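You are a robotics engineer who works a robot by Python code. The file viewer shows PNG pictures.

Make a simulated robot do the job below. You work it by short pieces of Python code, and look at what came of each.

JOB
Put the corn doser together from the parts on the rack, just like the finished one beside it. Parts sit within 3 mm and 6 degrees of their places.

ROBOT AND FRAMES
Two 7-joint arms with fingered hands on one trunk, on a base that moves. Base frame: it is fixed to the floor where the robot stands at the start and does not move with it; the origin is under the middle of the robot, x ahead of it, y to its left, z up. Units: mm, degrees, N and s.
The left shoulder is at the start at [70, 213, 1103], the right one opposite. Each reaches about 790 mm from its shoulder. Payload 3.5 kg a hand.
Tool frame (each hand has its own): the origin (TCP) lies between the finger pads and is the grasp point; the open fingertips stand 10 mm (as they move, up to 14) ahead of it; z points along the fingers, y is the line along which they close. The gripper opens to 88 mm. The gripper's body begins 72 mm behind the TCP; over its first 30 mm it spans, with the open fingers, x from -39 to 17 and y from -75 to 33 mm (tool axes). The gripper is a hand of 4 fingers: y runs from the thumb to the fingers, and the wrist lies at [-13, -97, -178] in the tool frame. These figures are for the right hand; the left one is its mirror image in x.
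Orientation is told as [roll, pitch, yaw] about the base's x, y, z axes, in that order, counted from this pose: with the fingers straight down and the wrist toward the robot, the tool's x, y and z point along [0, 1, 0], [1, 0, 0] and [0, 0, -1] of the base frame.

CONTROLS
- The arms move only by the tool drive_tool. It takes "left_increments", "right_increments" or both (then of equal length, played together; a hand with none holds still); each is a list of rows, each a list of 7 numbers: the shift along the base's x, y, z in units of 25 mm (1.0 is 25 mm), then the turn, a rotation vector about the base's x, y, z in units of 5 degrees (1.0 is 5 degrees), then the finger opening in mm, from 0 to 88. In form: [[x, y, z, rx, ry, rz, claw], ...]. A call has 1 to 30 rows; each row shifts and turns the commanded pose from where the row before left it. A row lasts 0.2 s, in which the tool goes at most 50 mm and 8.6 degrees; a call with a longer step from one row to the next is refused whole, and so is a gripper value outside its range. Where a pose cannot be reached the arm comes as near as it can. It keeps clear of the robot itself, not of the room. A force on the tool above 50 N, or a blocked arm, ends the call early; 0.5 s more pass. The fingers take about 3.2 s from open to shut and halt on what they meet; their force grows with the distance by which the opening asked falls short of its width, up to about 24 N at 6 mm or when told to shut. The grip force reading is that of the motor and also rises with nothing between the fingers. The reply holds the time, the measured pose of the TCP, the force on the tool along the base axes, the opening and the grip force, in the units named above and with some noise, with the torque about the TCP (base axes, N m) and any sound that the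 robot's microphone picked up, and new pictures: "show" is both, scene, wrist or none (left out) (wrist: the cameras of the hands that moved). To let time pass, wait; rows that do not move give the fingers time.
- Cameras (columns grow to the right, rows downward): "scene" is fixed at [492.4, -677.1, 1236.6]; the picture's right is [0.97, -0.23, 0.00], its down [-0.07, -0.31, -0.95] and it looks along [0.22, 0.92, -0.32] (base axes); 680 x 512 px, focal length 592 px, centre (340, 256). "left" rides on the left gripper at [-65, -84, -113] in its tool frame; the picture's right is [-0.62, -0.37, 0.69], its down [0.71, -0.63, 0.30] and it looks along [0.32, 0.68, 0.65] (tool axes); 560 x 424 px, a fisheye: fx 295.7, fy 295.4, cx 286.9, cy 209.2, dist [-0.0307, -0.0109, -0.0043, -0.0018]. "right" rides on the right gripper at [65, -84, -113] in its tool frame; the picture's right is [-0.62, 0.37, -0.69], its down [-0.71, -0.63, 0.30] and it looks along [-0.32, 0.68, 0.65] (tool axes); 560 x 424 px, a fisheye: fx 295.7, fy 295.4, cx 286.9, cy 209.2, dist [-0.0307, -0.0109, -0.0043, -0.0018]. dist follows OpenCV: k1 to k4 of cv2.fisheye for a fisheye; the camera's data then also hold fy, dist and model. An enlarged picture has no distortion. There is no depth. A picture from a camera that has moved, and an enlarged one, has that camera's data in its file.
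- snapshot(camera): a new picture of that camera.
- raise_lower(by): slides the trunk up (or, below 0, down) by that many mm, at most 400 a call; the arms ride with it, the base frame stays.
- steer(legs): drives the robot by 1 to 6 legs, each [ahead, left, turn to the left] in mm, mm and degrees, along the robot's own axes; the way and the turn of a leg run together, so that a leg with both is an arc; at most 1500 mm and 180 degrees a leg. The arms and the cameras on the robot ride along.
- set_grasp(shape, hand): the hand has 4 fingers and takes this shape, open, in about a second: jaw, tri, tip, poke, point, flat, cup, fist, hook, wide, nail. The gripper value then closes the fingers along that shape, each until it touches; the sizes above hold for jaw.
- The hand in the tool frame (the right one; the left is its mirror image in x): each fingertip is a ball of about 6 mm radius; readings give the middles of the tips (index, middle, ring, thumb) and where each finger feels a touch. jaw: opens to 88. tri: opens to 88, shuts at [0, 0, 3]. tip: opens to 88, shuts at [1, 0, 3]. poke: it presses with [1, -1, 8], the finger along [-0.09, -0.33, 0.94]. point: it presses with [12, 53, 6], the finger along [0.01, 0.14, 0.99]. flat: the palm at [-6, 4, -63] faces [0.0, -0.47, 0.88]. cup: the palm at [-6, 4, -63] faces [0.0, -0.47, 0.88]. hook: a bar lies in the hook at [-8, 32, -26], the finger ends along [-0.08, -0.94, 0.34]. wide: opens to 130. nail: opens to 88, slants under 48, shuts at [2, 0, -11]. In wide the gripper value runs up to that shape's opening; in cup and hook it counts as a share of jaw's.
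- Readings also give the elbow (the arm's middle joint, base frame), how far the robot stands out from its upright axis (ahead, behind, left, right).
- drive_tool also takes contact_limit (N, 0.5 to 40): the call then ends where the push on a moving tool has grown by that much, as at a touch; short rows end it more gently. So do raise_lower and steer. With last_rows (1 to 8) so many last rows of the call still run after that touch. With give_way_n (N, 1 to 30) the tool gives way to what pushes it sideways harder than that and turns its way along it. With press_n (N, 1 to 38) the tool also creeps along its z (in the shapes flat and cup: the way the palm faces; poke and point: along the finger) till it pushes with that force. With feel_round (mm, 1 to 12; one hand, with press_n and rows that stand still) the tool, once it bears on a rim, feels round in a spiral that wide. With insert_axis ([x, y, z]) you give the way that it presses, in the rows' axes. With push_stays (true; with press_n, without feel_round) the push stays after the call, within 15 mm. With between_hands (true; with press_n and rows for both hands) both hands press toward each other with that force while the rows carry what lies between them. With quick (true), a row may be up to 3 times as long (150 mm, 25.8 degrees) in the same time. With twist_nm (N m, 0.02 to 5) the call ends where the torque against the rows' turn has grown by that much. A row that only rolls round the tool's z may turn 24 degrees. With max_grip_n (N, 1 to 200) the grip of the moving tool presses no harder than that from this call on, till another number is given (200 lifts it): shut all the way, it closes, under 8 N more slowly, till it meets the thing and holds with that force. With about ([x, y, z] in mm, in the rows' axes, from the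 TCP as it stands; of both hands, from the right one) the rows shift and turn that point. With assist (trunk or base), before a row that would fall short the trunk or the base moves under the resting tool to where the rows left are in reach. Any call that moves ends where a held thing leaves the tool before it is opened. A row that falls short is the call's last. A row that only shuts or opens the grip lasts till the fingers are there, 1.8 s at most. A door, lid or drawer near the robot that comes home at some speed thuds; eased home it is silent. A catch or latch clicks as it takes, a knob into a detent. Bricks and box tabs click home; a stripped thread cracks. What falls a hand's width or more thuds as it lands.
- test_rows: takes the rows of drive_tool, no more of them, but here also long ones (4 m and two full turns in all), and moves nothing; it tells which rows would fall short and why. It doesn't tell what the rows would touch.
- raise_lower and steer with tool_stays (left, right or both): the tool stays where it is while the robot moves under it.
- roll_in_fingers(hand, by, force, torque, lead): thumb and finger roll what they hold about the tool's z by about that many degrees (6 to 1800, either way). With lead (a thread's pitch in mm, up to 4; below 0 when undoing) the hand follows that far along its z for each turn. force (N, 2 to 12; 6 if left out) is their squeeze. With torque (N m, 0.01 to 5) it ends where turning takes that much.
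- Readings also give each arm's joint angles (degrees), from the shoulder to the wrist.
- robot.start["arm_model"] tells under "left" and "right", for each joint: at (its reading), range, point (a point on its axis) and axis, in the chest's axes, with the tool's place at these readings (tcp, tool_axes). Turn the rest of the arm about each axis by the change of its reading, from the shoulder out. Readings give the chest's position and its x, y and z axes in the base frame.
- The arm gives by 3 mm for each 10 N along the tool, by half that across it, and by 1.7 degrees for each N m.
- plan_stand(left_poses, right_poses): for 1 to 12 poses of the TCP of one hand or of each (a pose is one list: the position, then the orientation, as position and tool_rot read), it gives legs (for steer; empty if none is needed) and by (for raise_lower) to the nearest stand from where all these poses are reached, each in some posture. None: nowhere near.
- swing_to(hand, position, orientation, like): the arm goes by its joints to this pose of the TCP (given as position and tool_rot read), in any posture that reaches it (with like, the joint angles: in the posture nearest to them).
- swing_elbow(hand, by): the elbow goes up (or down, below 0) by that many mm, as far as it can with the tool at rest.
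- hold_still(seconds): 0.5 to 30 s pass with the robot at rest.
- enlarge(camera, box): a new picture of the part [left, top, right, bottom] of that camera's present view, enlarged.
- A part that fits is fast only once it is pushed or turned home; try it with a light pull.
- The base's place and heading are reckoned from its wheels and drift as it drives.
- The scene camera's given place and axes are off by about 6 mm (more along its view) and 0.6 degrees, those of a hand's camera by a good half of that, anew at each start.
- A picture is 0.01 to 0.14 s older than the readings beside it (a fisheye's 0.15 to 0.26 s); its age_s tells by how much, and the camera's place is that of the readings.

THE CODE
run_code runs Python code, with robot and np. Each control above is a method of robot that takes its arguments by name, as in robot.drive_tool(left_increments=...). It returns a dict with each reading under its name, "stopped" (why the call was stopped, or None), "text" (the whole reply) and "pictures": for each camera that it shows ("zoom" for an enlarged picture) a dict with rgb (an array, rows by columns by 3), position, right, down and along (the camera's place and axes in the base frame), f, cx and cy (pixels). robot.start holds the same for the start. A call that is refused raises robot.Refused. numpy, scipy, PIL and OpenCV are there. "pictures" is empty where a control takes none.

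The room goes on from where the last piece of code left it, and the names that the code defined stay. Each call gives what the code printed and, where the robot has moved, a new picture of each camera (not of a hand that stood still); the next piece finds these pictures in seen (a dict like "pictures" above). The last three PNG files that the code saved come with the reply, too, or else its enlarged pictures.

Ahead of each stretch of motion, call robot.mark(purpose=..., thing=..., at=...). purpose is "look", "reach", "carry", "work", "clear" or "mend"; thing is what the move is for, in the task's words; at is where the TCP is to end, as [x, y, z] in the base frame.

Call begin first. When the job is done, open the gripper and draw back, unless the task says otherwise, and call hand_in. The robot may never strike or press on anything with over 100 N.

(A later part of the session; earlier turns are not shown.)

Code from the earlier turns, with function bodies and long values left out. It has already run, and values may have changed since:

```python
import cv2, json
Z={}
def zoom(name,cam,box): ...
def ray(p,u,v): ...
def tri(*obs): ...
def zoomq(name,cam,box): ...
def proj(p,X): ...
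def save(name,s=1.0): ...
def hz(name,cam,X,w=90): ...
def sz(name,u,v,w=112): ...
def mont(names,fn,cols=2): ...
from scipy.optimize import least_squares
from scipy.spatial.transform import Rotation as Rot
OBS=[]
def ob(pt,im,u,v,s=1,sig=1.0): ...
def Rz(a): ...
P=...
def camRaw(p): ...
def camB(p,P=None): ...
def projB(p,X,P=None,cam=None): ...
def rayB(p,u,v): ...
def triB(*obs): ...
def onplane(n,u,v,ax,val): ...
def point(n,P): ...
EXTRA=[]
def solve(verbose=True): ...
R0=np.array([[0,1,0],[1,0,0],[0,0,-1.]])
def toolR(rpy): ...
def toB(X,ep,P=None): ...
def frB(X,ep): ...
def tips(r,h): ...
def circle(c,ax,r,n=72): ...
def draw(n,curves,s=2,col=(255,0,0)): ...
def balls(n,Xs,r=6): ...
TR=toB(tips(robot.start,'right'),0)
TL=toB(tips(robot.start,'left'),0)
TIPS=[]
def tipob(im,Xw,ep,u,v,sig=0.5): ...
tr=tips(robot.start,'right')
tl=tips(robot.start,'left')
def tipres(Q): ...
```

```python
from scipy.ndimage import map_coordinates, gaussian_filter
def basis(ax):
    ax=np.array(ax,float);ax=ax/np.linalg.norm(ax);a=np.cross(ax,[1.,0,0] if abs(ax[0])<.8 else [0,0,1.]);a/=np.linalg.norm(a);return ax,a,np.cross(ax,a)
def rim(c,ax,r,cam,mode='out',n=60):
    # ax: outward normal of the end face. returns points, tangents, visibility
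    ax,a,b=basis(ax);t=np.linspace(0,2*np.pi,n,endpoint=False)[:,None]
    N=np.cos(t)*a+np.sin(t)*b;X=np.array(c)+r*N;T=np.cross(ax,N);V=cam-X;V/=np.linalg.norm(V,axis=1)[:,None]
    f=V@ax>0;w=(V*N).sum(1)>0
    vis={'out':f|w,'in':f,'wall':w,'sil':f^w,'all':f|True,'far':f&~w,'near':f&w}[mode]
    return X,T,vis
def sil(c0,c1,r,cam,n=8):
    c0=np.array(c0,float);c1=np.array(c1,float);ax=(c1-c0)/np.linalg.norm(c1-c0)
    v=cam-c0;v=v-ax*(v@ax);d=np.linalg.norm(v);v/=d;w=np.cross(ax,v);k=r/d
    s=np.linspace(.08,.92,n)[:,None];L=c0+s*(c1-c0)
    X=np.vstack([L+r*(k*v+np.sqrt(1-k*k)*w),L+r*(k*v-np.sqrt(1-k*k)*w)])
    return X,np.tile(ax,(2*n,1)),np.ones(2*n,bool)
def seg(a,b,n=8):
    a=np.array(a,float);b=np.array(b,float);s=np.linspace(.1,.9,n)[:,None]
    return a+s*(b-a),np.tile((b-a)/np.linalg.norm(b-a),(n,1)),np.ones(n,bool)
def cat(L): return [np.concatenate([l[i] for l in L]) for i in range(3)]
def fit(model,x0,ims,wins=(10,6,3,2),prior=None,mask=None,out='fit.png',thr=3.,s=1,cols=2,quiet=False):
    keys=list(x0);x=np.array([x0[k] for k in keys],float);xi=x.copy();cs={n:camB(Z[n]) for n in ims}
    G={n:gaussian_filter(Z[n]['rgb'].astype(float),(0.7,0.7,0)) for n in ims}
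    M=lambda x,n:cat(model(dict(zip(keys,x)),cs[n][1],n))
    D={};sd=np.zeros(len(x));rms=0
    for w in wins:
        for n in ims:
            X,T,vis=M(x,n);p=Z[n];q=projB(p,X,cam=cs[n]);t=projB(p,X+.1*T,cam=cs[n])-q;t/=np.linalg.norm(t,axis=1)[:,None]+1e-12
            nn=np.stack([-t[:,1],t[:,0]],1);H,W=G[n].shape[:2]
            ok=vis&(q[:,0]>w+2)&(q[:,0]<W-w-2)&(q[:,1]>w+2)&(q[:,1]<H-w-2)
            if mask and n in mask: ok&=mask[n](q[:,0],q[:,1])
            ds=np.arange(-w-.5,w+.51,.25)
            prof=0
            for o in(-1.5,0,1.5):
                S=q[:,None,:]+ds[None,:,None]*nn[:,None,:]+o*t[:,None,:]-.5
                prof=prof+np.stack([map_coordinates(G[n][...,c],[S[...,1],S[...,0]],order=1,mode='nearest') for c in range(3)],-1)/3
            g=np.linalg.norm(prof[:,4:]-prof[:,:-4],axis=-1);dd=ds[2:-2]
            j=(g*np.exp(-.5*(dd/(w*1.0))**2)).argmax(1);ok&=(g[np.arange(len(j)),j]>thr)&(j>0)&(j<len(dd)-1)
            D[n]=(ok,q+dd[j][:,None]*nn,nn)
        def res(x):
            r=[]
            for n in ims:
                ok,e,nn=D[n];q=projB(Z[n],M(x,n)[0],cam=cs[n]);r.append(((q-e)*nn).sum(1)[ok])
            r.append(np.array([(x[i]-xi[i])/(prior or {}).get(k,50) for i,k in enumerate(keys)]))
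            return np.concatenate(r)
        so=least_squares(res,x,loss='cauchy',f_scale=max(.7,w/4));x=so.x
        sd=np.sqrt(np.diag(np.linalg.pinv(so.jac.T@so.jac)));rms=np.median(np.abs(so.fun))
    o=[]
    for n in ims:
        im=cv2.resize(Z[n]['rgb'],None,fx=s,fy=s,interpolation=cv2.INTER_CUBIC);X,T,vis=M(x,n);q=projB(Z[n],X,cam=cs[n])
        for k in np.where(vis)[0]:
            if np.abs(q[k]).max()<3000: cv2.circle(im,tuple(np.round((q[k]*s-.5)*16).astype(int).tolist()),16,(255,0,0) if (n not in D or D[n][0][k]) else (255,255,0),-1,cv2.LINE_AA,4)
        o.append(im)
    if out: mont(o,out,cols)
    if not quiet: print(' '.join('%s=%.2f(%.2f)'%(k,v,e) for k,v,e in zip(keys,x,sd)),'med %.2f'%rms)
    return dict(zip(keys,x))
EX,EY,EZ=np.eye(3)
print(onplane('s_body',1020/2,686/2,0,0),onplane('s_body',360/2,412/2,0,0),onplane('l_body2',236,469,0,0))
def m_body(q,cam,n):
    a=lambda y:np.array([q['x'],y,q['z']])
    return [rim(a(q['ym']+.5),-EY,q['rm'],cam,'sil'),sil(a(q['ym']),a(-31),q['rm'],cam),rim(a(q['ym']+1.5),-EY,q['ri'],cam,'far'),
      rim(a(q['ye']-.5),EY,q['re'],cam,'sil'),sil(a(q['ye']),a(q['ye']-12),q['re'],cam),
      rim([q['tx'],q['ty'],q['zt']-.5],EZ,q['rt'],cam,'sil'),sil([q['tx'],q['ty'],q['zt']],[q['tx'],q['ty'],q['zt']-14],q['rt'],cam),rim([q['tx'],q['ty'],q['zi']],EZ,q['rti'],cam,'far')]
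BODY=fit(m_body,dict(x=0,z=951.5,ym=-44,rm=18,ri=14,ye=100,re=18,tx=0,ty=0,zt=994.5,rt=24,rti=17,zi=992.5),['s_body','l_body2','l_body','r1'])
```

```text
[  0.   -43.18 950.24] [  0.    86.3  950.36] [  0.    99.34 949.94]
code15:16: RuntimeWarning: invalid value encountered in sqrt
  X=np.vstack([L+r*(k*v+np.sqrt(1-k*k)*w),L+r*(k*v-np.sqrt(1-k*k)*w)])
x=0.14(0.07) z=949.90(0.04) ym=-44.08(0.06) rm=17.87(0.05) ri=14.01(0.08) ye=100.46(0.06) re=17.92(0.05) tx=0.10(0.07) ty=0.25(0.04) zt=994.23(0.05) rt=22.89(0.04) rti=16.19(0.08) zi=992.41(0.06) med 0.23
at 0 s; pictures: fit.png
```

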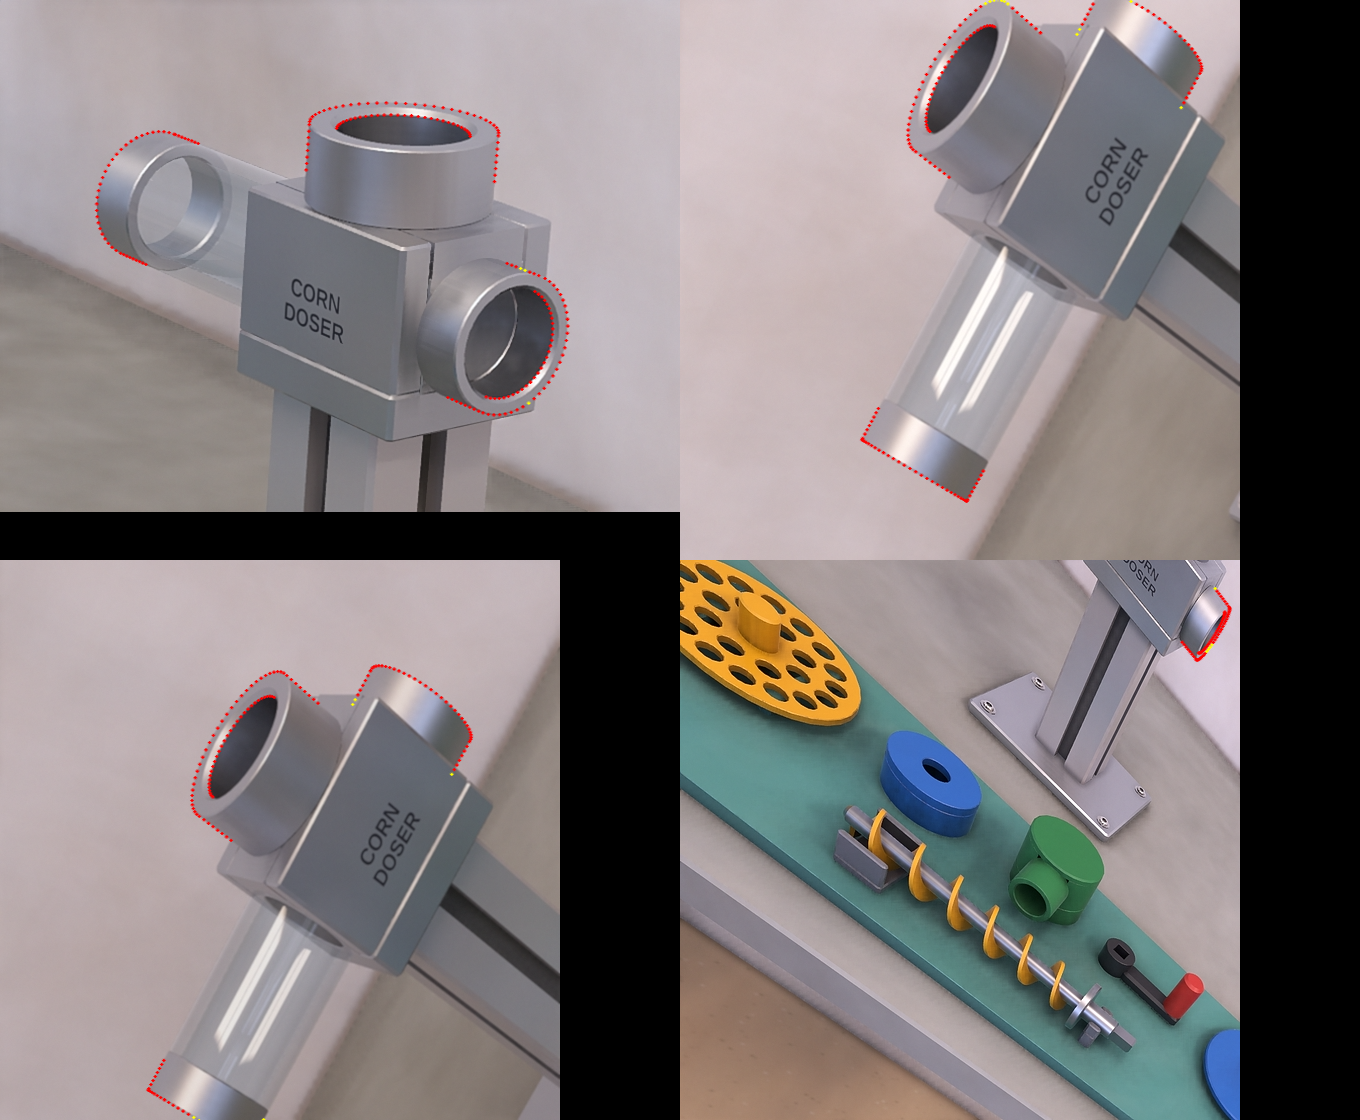

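```python
def poseR(q): return Rot.from_euler('yxz',[q.get('ry',0),q.get('rx',0),q.get('rz',0)],degrees=True).as_matrix()
def xf(L,R,c): return [(l[0]@R.T+c,l[1]@R.T,l[2]) for l in L]
AUG=dict(rc=17,tc=4,rs=6,ls=24,lq=40,hq=4,rsh=4,lt=140,rf=13)
def m_aug(q,cam,n):
    # origin: inner face of collar; +y toward tip
    d={**AUG,**q};R=poseR(q);c=np.array([q['x'],q['y'],q['z']]);cam=R.T@(cam-c);a=lambda y:np.array([0,y,0.])
    L=[rim(a(-.4),EY,d['rc'],cam,'sil'),rim(a(-d['tc']+.4),-EY,d['rc'],cam,'sil'),sil(a(-8),a(-d['ls']),d['rs'],cam),rim(a(-d['ls']+.5),-EY,d['rs'],cam,'sil',24),
       sil(a(4),a(d['lt']),d['rsh'],cam,40),rim(a(d['lt']),EY,d['rsh']-1.3,cam,'sil',16)]
    h=d['hq']
    for sx in(-1,1):
        for sz_ in(-1,1):
            if sx*cam[0]>h or sz_*cam[2]>h: L.append(seg([sx*h,-d['ls']-2,sz_*h],[sx*h,-d['lq']+1,sz_*h]))
            else: L.append(seg([sx*h,-d['ls']-2,sz_*h],[sx*h,-d['lq']+1,sz_*h])[:2]+(np.zeros(8,bool),))
    L.append(seg([-h,-d['lq']+1,h],[h,-d['lq']+1,h],5));L.append(seg([-h,-d['lq']+1,h],[-h,-d['lq']+1,-h],5))
    return L
print(triB(('r_tip',378/2,622/2),('l_tip',318,426)))
A0=fit(m_aug,dict(x=-229.8,y=-113.5,z=828.3,rx=0,ry=0,rz=0,rc=17,tc=4,rs=6,ls=24,lq=40,hq=4,rsh=4,lt=140),['s_aug','l_aug','r_aug','r_tip','l_tip'],cols=3)
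```

```text
(array([-231.13,   21.  ,  829.63]), [0.53, 0.53])
x=-229.80(50.00) y=-113.50(50.00) z=828.30(50.00) rx=0.00(50.00) ry=0.00(50.00) rz=0.00(50.00) rc=17.00(50.00) tc=4.00(50.00) rs=6.00(50.00) ls=24.00(50.00) lq=40.00(50.00) hq=4.00(50.00) rsh=4.00(50.00) lt=140.00(50.00) med 0.00
at 0 s; pictures: none, as the robot has not moved
```

```python
_m_aug=m_aug
def m_aug(q,cam,n): return xf(_m_aug(q,cam,n),poseR(q),np.array([q['x'],q['y'],q['z']]))
A0=fit(m_aug,dict(x=-230.2,y=-113.5,z=828.5,rx=0,ry=0,rz=0,rc=17,tc=4,rs=6,ls=24,lq=40,hq=4,rsh=4,lt=135),['s_aug','l_aug','r_aug','r_tip'])
```

```text
x=-229.62(0.04) y=-114.95(0.06) z=828.37(0.05) rx=1.75(0.09) ry=0.31(0.61) rz=0.70(0.08) rc=17.12(0.06) tc=4.13(0.10) rs=6.66(0.05) ls=24.21(0.11) lq=39.58(0.09) hq=4.02(0.03) rsh=3.26(0.04) lt=134.46(0.21) med 0.46
at 0 s; pictures: fit.png
```

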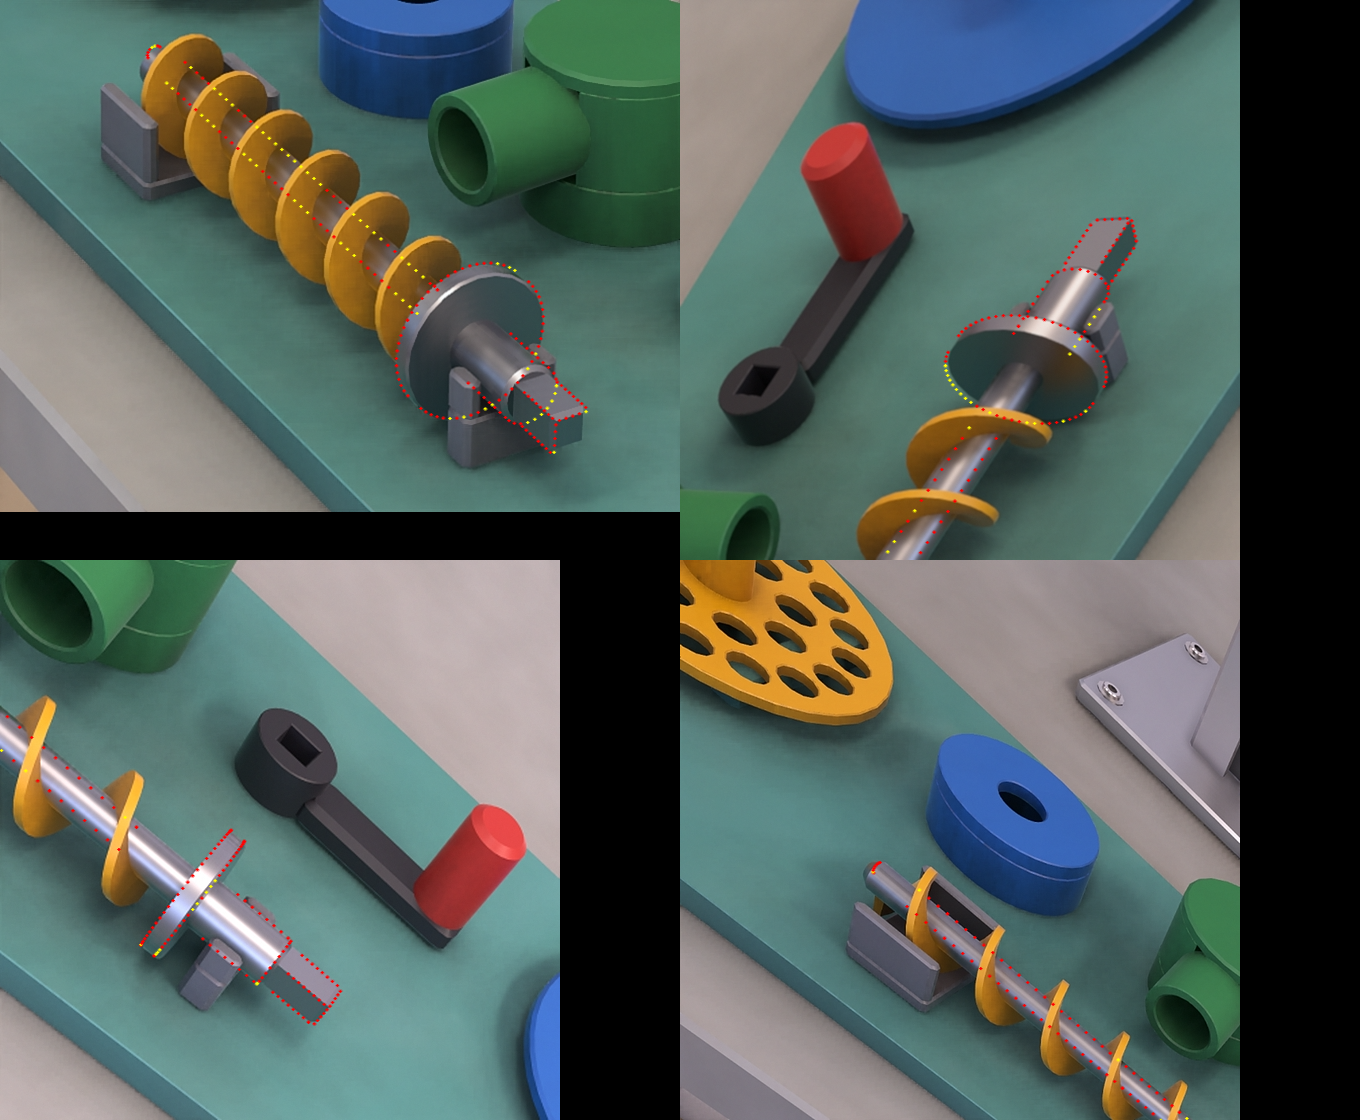

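```python
def helix(rf,y0,pt,th,cam,ya=14,yb=126,n=200):
    ph=np.linspace((ya-20)/20*2*np.pi,(yb-20)/20*2*np.pi,n)
    N=np.stack([np.sin(ph),0*ph,np.cos(ph)],1)   # ph=0 top, increasing toward +x
    X=rf*N+np.outer(y0+pt*ph/2/np.pi,EY);T=np.stack([rf*np.cos(ph),0*ph+pt/2/np.pi,-rf*np.sin(ph)],1);T/=np.linalg.norm(T,axis=1)[:,None]
    F=np.cross(N,T);F*=np.sign(F[:,1:2]);L=[]
    for s in(1,-1):
        Xs=X+s*th/2*EY;V=cam-Xs;w=(V*N).sum(1)>0;f=(V*F*s).sum(1)>0
        L.append((Xs,T,w&~f))
    return L
for uv in [(272,424),(97,274)]: print(onplane('r_aug',uv[0]/2,uv[1]/2,2,828.5+9))
def m_aug(q,cam,n):
    d={**AUG,**q};R=poseR(q);c=np.array([q['x'],q['y'],q['z']]);cam=R.T@(cam-c);a=lambda y:np.array([0,y,0.])
    L=[rim(a(-.4),EY,d['rc'],cam,'sil'),rim(a(-d['tc']+.4),-EY,d['rc'],cam,'sil')]+helix(d['rf'],d['y0'],d['pt'],d['th'],cam)
    h=d['hq']
    if d.get('sq',1):
      for sx in(-1,1):
        for s2 in(-1,1):
            L.append(seg([sx*h,-d['ls']-2,s2*h],[sx*h,-d['lq']+1,s2*h])[:2]+(np.full(8,bool(sx*cam[0]>h or s2*cam[2]>h)),))
      L.append(seg([-h,-d['lq']+1,h],[h,-d['lq']+1,h],5));L.append(seg([-h,-d['lq']+1,h],[-h,-d['lq']+1,-h],5))
    return xf(L,R,c)
A0=fit(m_aug,dict(x=-229.8,y=-115,z=828.3,rx=0.3,ry=0,rz=0.3,rc=17,tc=4,lq=40,hq=4,rf=13,y0=20,pt=20,th=2),['s_aug','l_aug','r_aug','r_tip','l_tip'],wins=(14,10,6,3,2),out=None)
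fit(m_aug,A0,['s_aug','l_aug','r_aug','r_tip'],wins=(),quiet=True);
```

```text
[-220.4   -94.16  837.5 ]
[-220.27  -73.15  837.5 ]
x=-229.88(0.04) y=-115.33(0.04) z=828.23(0.04) rx=-0.01(0.04) ry=-0.15(0.65) rz=0.04(0.04) rc=16.86(0.05) tc=4.52(0.08) lq=39.27(0.10) hq=4.01(0.03) rf=13.32(0.04) y0=17.97(0.06) pt=20.96(0.01) th=1.95(0.06) med 0.25
at 0 s; pictures: fit.png
```

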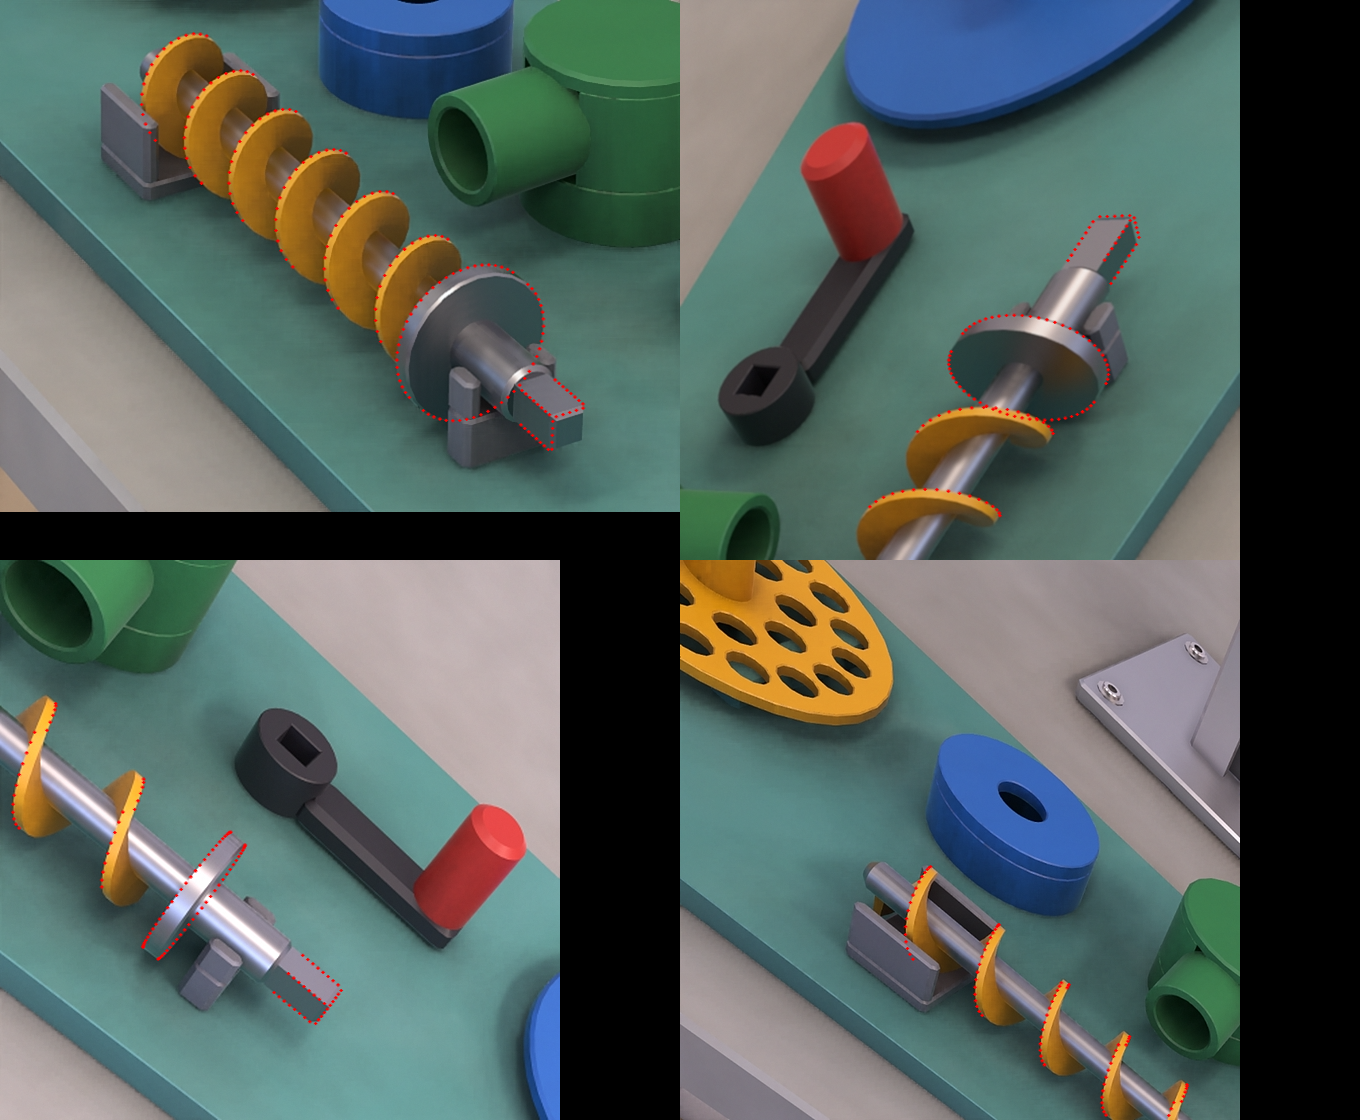

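```python
AUG.update({k:A0[k] for k in ['rc','tc','lq','hq','rf','y0','pt','th']})
def place(q,cam):
    R=poseR(q)@q.get('_R',np.eye(3)) if not isinstance(q.get('_R',0),float) else poseR(q)
    c=np.array([q['x'],q['y'],q['z']]);return R,c,R.T@(cam-c)
def mk(f,dims,Rn=np.eye(3)):
    def m(q,cam,n):
        d={**dims,**q};R=Rot.from_rotvec(np.radians([d.get('rx',0),d.get('ry',0),d.get('rz',0)])).as_matrix()@Rn;c=np.array([d['x'],d['y'],d['z']])
        return xf(f(d,R.T@(cam-c)),R,c)
    return m
zz=lambda z:np.array([0,0,z*1.])
# part frames: origin at the middle of the underside, z up as on the rack
CAP=dict(r=22.5,h=23,rh=7)
def f_cap(d,cam): return [rim(zz(d['h']-.3),EZ,d['r'],cam,'out'),rim(zz(.3),-EZ,d['r'],cam,'out'),sil(zz(0),zz(d['h']),d['r'],cam),rim(zz(d['h']-.3),EZ,d['rh'],cam,'in',30)]
SP=dict(r=22,h=41,rn=13,ln=45,hn=26,rni=9.5)
def f_sp(d,cam): return [rim(zz(d['h']-1),EZ,d['r'],cam,'sil'),rim(zz(.3),-EZ,d['r'],cam,'out'),sil(zz(0),zz(d['h']),d['r'],cam),
    rim([-d['ln']+.4,0,d['hn']],-EX,d['rn'],cam,'sil',40),rim([-d['ln']+.4,0,d['hn']],-EX,d['rni'],cam,'in',40),sil([-d['ln'],0,d['hn']],[-22,0,d['hn']],d['rn'],cam)]
CR=dict(r=10,h=15,a=4.3,L=48,rh=7.5,hh=42)
def f_cr(d,cam):
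    a=d['a'];h=d['h'];C=[[-a,-a,h],[a,-a,h],[a,a,h],[-a,a,h]];H=np.array([0,-d['L'],0.])
    return [rim(zz(h-.2),EZ,d['r'],cam,'out',40),rim(zz(.2),-EZ,d['r'],cam,'out',40),sil(zz(0),zz(h),d['r'],cam,5)]+[seg(C[i],C[(i+1)%4],5)[:2]+(np.full(5,bool(cam[2]>h)),) for i in range(4)]+[rim(H+zz(d['hh']-1.5),EZ,d['rh'],cam,'near',30),rim(H+zz(d['hh']),EZ,d['rh']-1.5,cam,'far',30),sil(H+zz(9),H+zz(d['hh']-1),d['rh'],cam,12)]
C0=fit(mk(f_cap,CAP),dict(x=-159.2,y=16.9,z=810,r=22.5,h=23,rh=7),['s_cap','l_tip','r_tip'],out='a.png')
S0=fit(mk(f_sp,SP),dict(x=-151,y=-57.5,z=810,rz=4,**SP),['s_crank','l_tip','r_base'],out='b.png')
K0=fit(mk(f_cr,CR),dict(x=-159.3,y=-113.2,z=810,rz=-2.7,**CR),['s_crank','l_aug','r_aug'],out='c.png')
```

```text
x=-159.09(0.05) y=17.00(0.03) z=810.10(0.08) r=23.91(0.03) h=23.00(0.07) rh=7.15(0.04) med 0.25
x=-149.97(0.07) y=-57.17(0.04) z=809.98(0.08) rz=3.97(0.07) r=22.84(0.04) h=42.40(0.12) rn=13.02(0.04) ln=45.86(0.08) hn=26.22(0.09) rni=9.39(0.04) med 0.24
x=-159.31(0.05) y=-113.10(0.03) z=810.24(0.09) rz=-2.32(0.08) r=10.49(0.03) h=14.73(0.08) a=4.25(0.05) L=47.88(0.05) rh=7.96(0.02) hh=41.47(0.10) med 0.25
at 0 s; pictures: a.png, b.png, c.png
```

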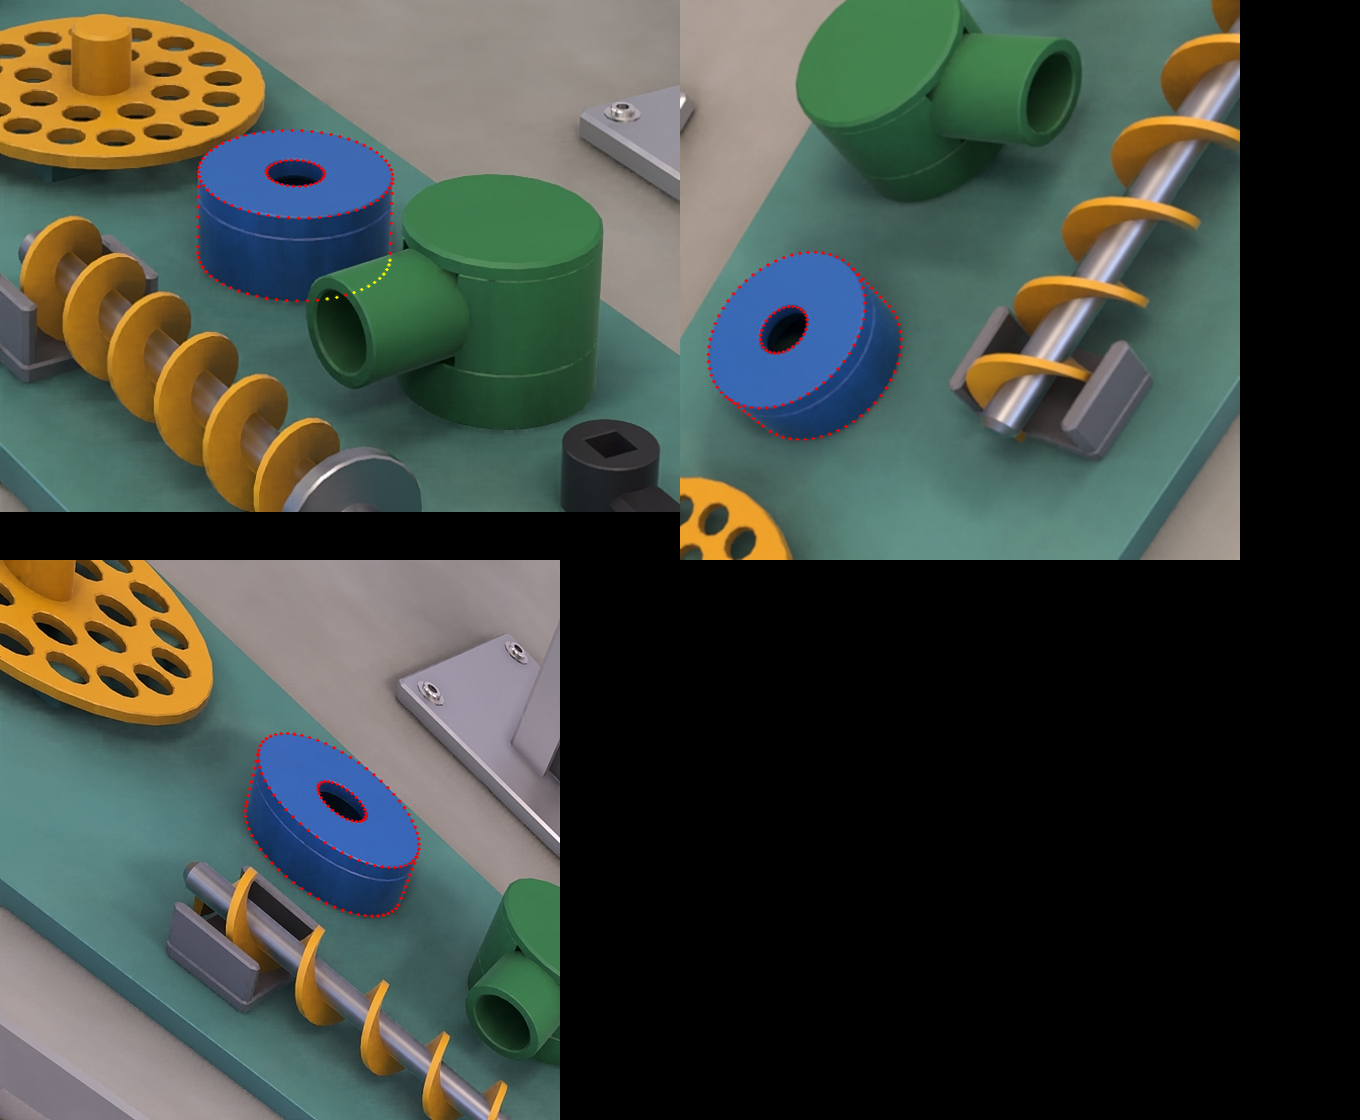

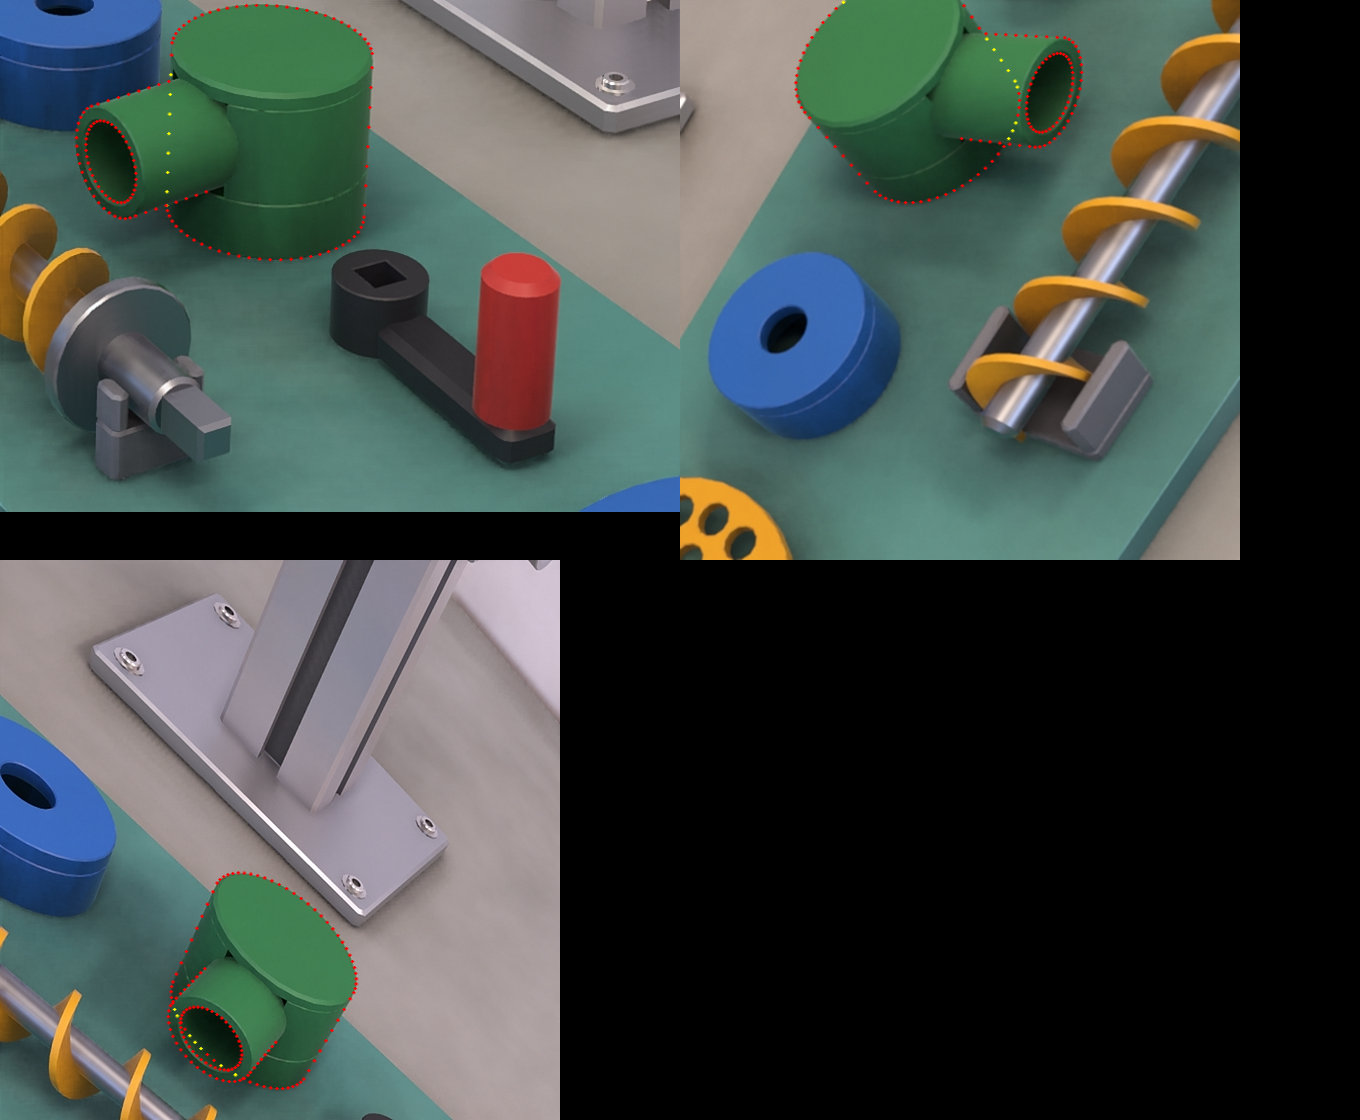

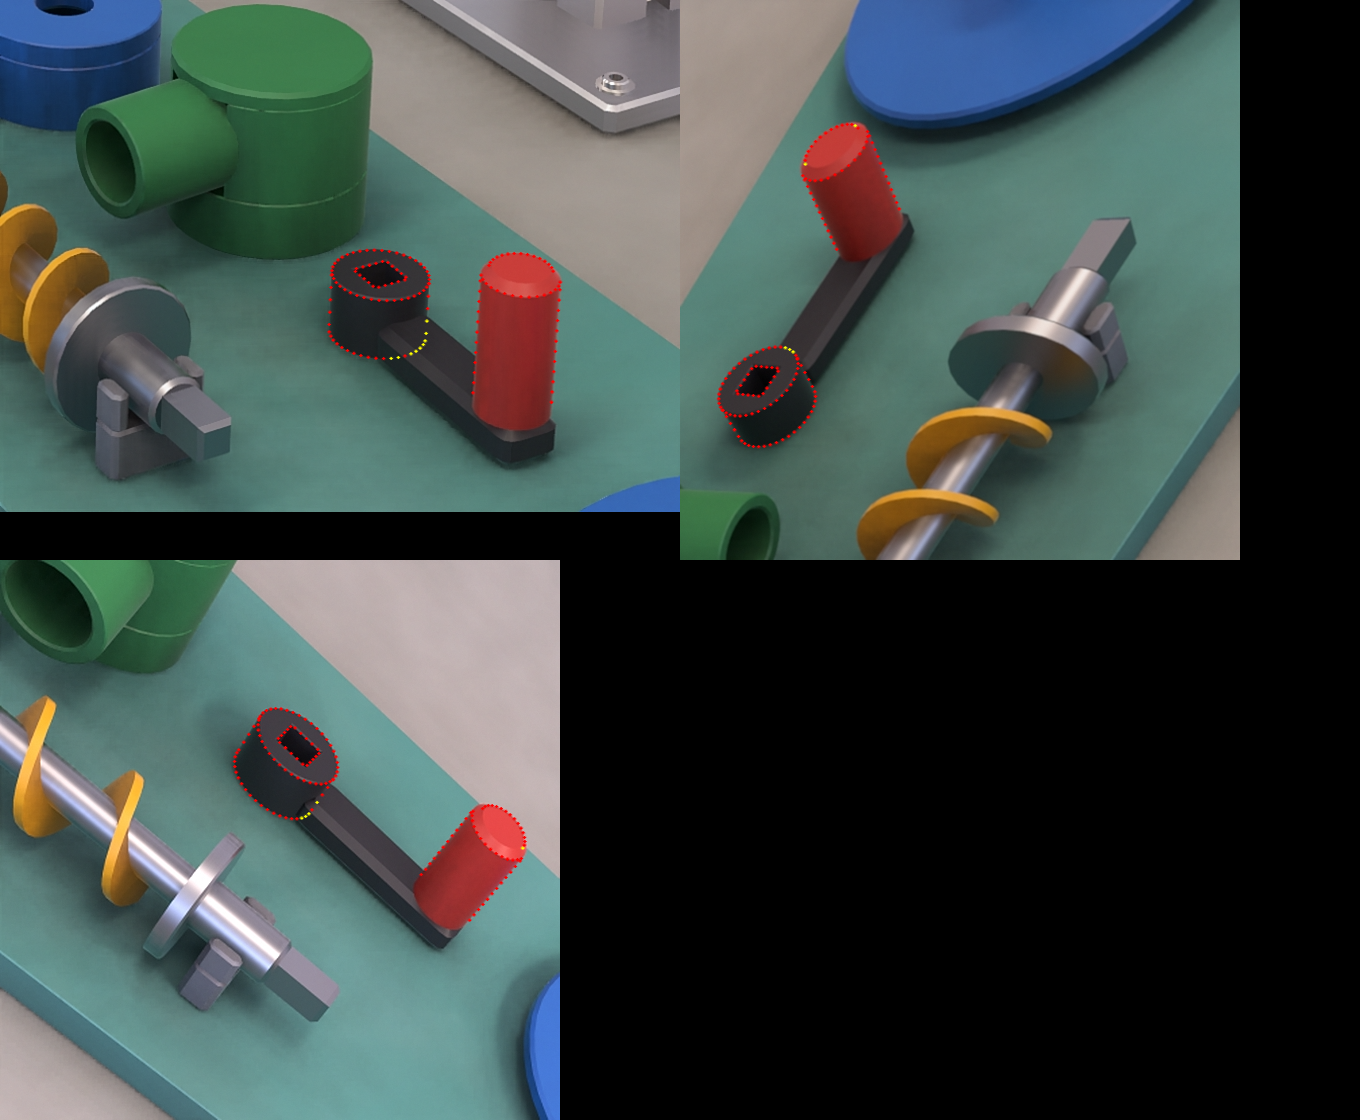

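```python
CAP.update(r=23.95,h=23,rh=7.15);SP.update({k:S0[k] for k in SP});CR.update({k:K0[k] for k in CR});CR['h']=14.9;CR['hh']=41.6
HP=dict(r=46,ri=43,hb=7)
def f_hp(d,cam): return [rim(zz(0),EZ,d['r'],cam,'near',80),rim(zz(-d['hb']),EZ,d['r'],cam,'wall',80),rim(zz(0),EZ,d['r'],cam,'far',80),rim(zz(-d['hb']),EZ,d['r'],cam,'far',80)]
SV=dict(r=40,t=4,rk=8,hk=18)
def f_sv(d,cam): return [rim(zz(-.4),EZ,d['r'],cam,'sil',80),rim(zz(-d['t']+.4),-EZ,d['r'],cam,'sil',80),sil(zz(0),zz(d['hk']),d['rk'],cam),rim(zz(d['hk']-1.2),EZ,d['rk'],cam,'near',30),rim(zz(0),EZ,d['rk'],cam,'near',30)]
LD=dict(r=47,t=4,rk=10,hk=18)
print(triB(('h1',294,113),('l3',120,350)),triB(('lid',283,137),('l_lid',135,296),('r_lid',247,107)))
H0=fit(mk(f_hp,HP),dict(x=-180,y=210,z=905,r=46,hb=7),['h1','l3'],wins=(20,14,8,4,2),out='a.png')
V0=fit(mk(f_sv,SV),dict(x=-165,y=104.8,z=821,**SV),['s_sieve','l3','r1'],out='b.png')
L0=fit(mk(f_sv,LD),dict(x=-160,y=-243,z=821,**LD),['lid','l_lid','r_lid'],wins=(14,8,4,2),out='c.png')
```

```text
(array([-167.96,  213.49,  911.56]), [2.78, 2.78]) (array([-161.28, -244.38,  839.52]), [0.35, 0.28, 0.2])
x=-178.41(0.18) y=209.58(0.22) z=908.75(0.17) r=42.89(0.11) hb=16.99(0.19) med 0.66
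x=-165.14(0.09) y=104.86(0.09) z=822.12(0.11) r=37.58(0.11) t=8.97(0.22) rk=7.89(0.06) hk=17.21(0.11) med 0.28
x=-160.48(0.05) y=-244.58(0.03) z=819.81(0.07) r=49.85(0.06) t=1.16(0.13) rk=10.77(0.04) hk=19.33(0.10) med 0.24
at 0 s; pictures: a.png, b.png, c.png
```

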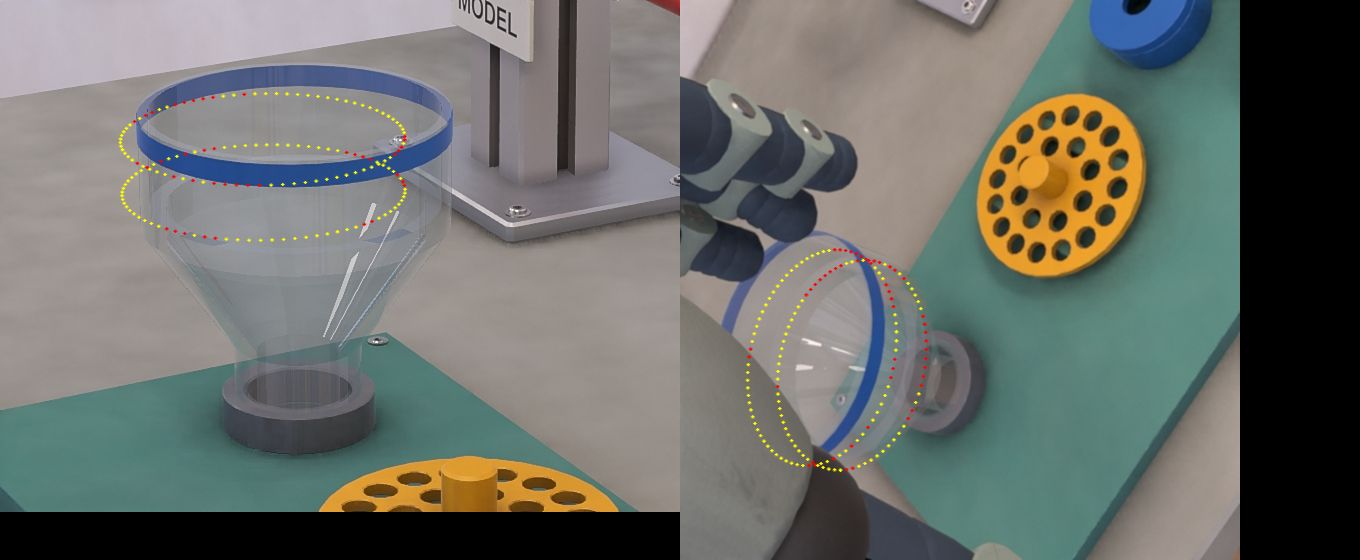

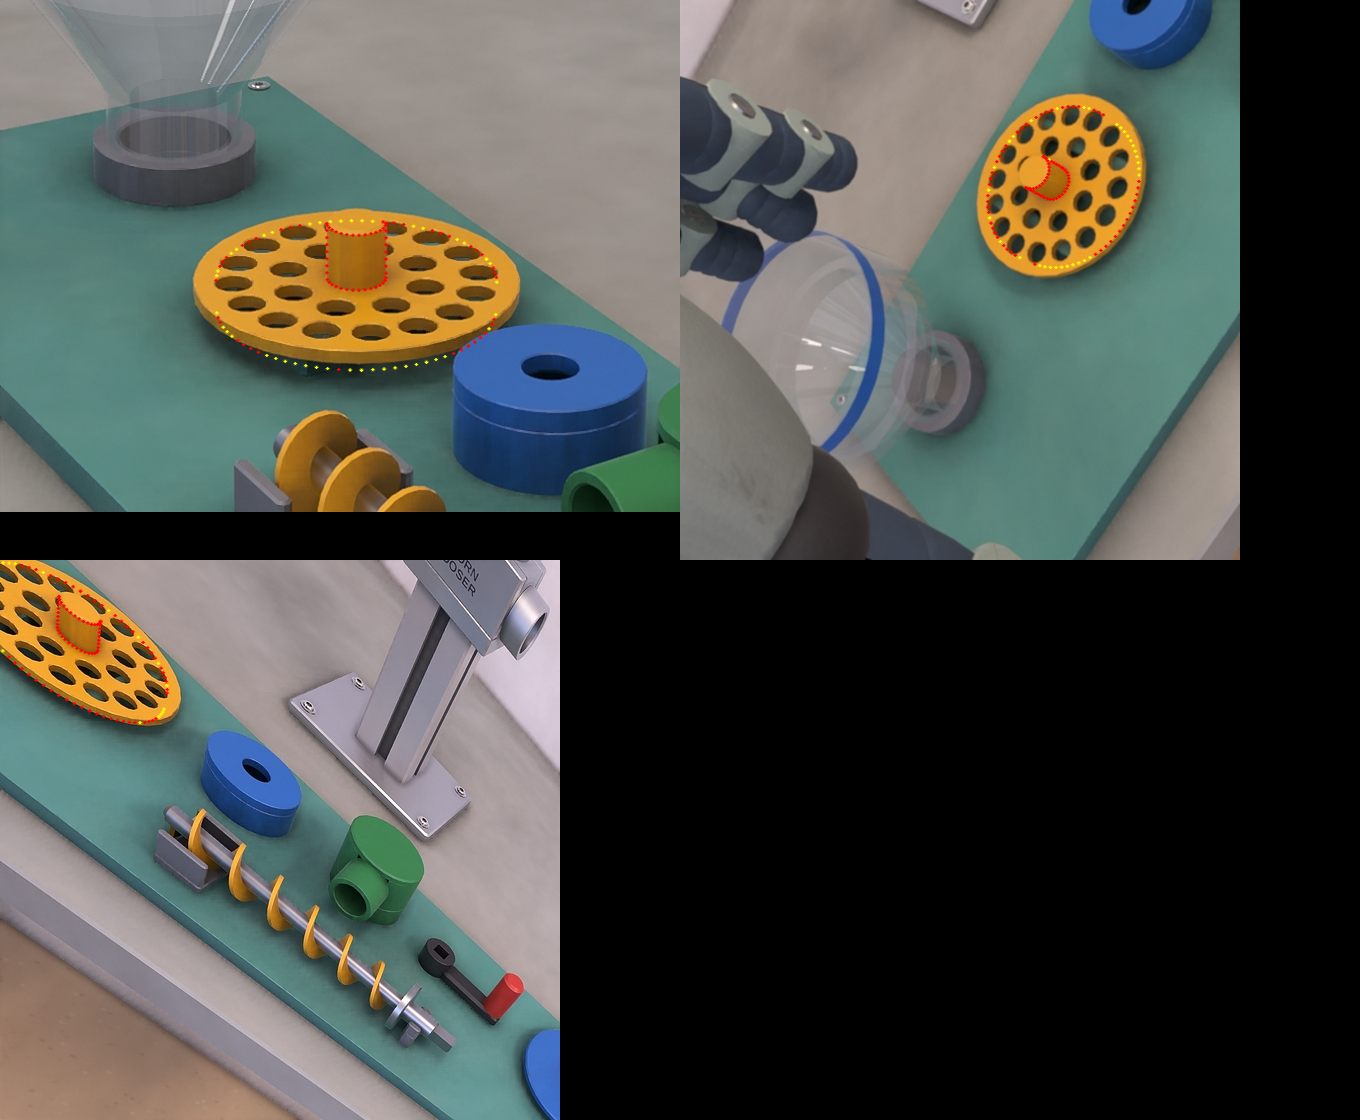

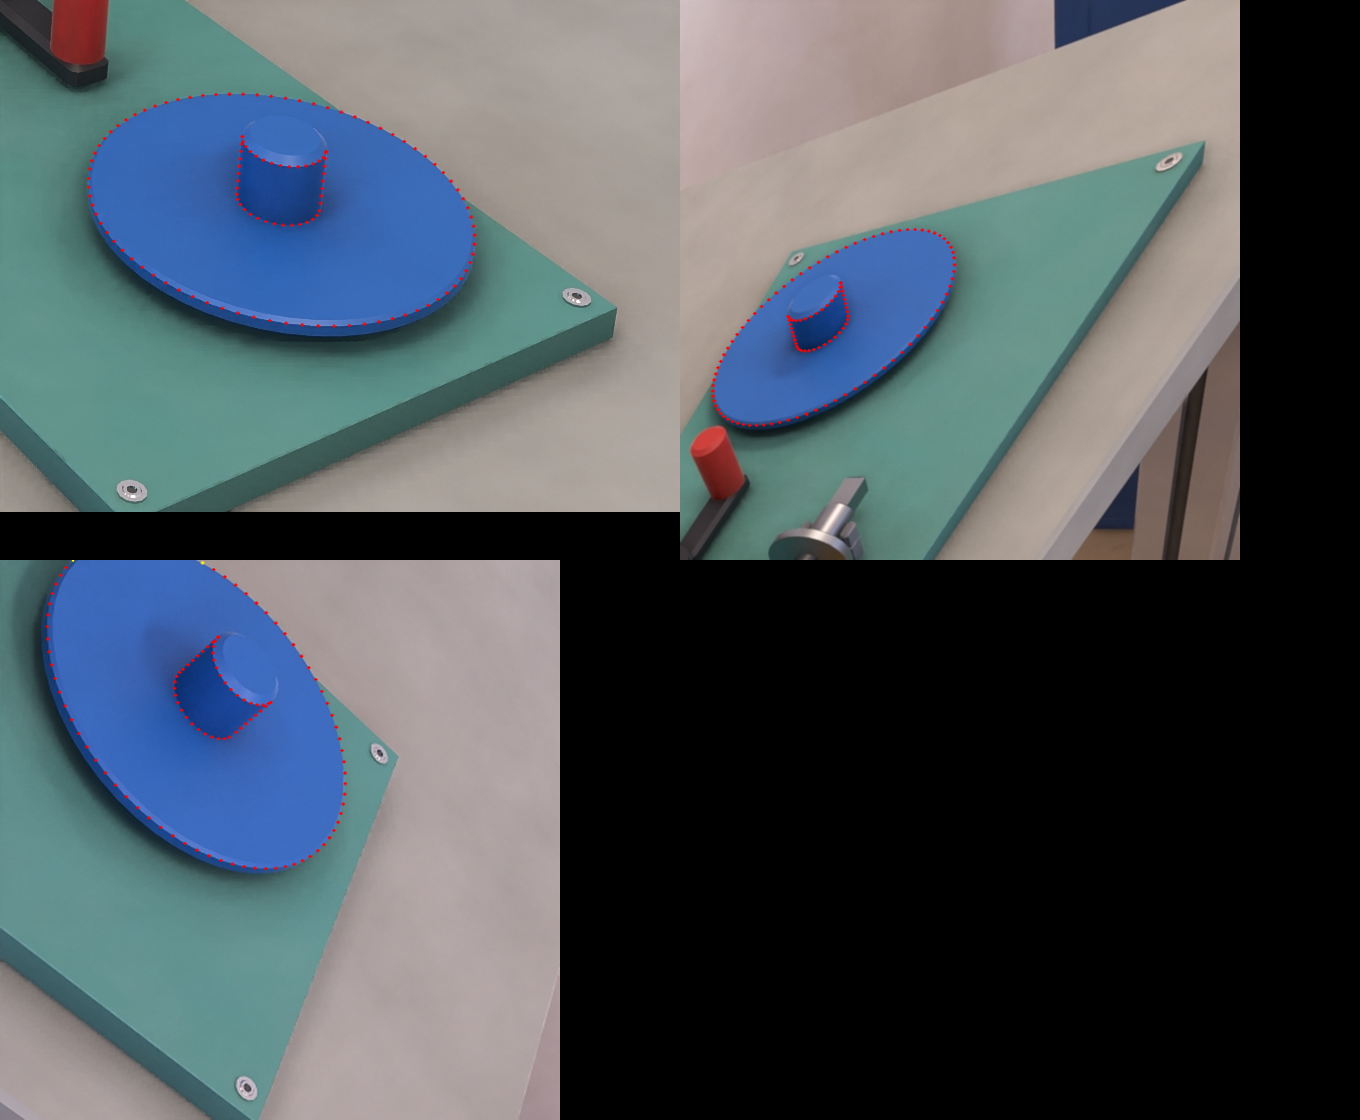

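```python
H0=fit(mk(f_hp,HP),dict(x=-167,y=211,z=913,r=48,hb=8),['h1','l3'],wins=(12,8,4,2),out=None)
V0=fit(mk(f_sv,SV),dict(x=-165,y=104.8,z=822,r=43,t=4,rk=8,hk=17),['s_sieve','l3','r1'],wins=(6,3,2),out=None)
L0=fit(mk(f_sv,LD),dict(x=-160.5,y=-244.6,z=820,r=50,t=4,rk=10.9,hk=19.5),['lid','l_lid','r_lid'],wins=(3,2),out=None)
def f_hp2(d,cam): return f_hp(d,cam)+[sil(zz(-76),zz(-90),d['rn'],cam),rim(zz(d['zr']),EZ,d['rr'],cam,'out'),rim(zz(d['zb']),EZ,d['rr'],cam,'wall'),rim(zz(d['zr']),EZ,d['rri'],cam,'in')]
H1=fit(mk(f_hp2,HP),dict(**H0,rn=19,zr=-92,zb=-103,rr=24,rri=17),['h1','l3','s_rackL','l_rackL'],wins=(8,4,2),out='a.png')
save('s_mbase',2)
for uv in [(400,138),(518,208),(679,177)]: print(onplane('h1',*uv,2,810.4))
```

```text
x=-164.90(0.09) y=214.97(0.13) z=912.94(0.07) r=48.02(0.05) hb=7.01(0.06) med 0.21
x=-164.97(0.06) y=104.96(0.07) z=822.27(0.09) r=43.66(0.06) t=4.27(0.13) rk=7.98(0.06) hk=17.03(0.11) med 0.23
x=-160.49(0.05) y=-244.59(0.03) z=819.88(0.07) r=49.76(0.06) t=4.35(0.13) rk=10.79(0.04) hk=19.27(0.10) med 0.22
x=-164.96(0.04) y=214.81(0.04) z=913.04(0.04) r=47.96(0.03) hb=7.05(0.05) rn=19.80(0.07) zr=-91.36(0.05) zb=-102.90(0.07) rr=23.94(0.03) rri=16.53(0.04) med 0.26
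[ -7.23 444.62 810.4 ]
[ -6.58 352.84 810.4 ]
[ 64.04 353.41 810.4 ]
at 0 s; pictures: a.png, s_mbase.png
```

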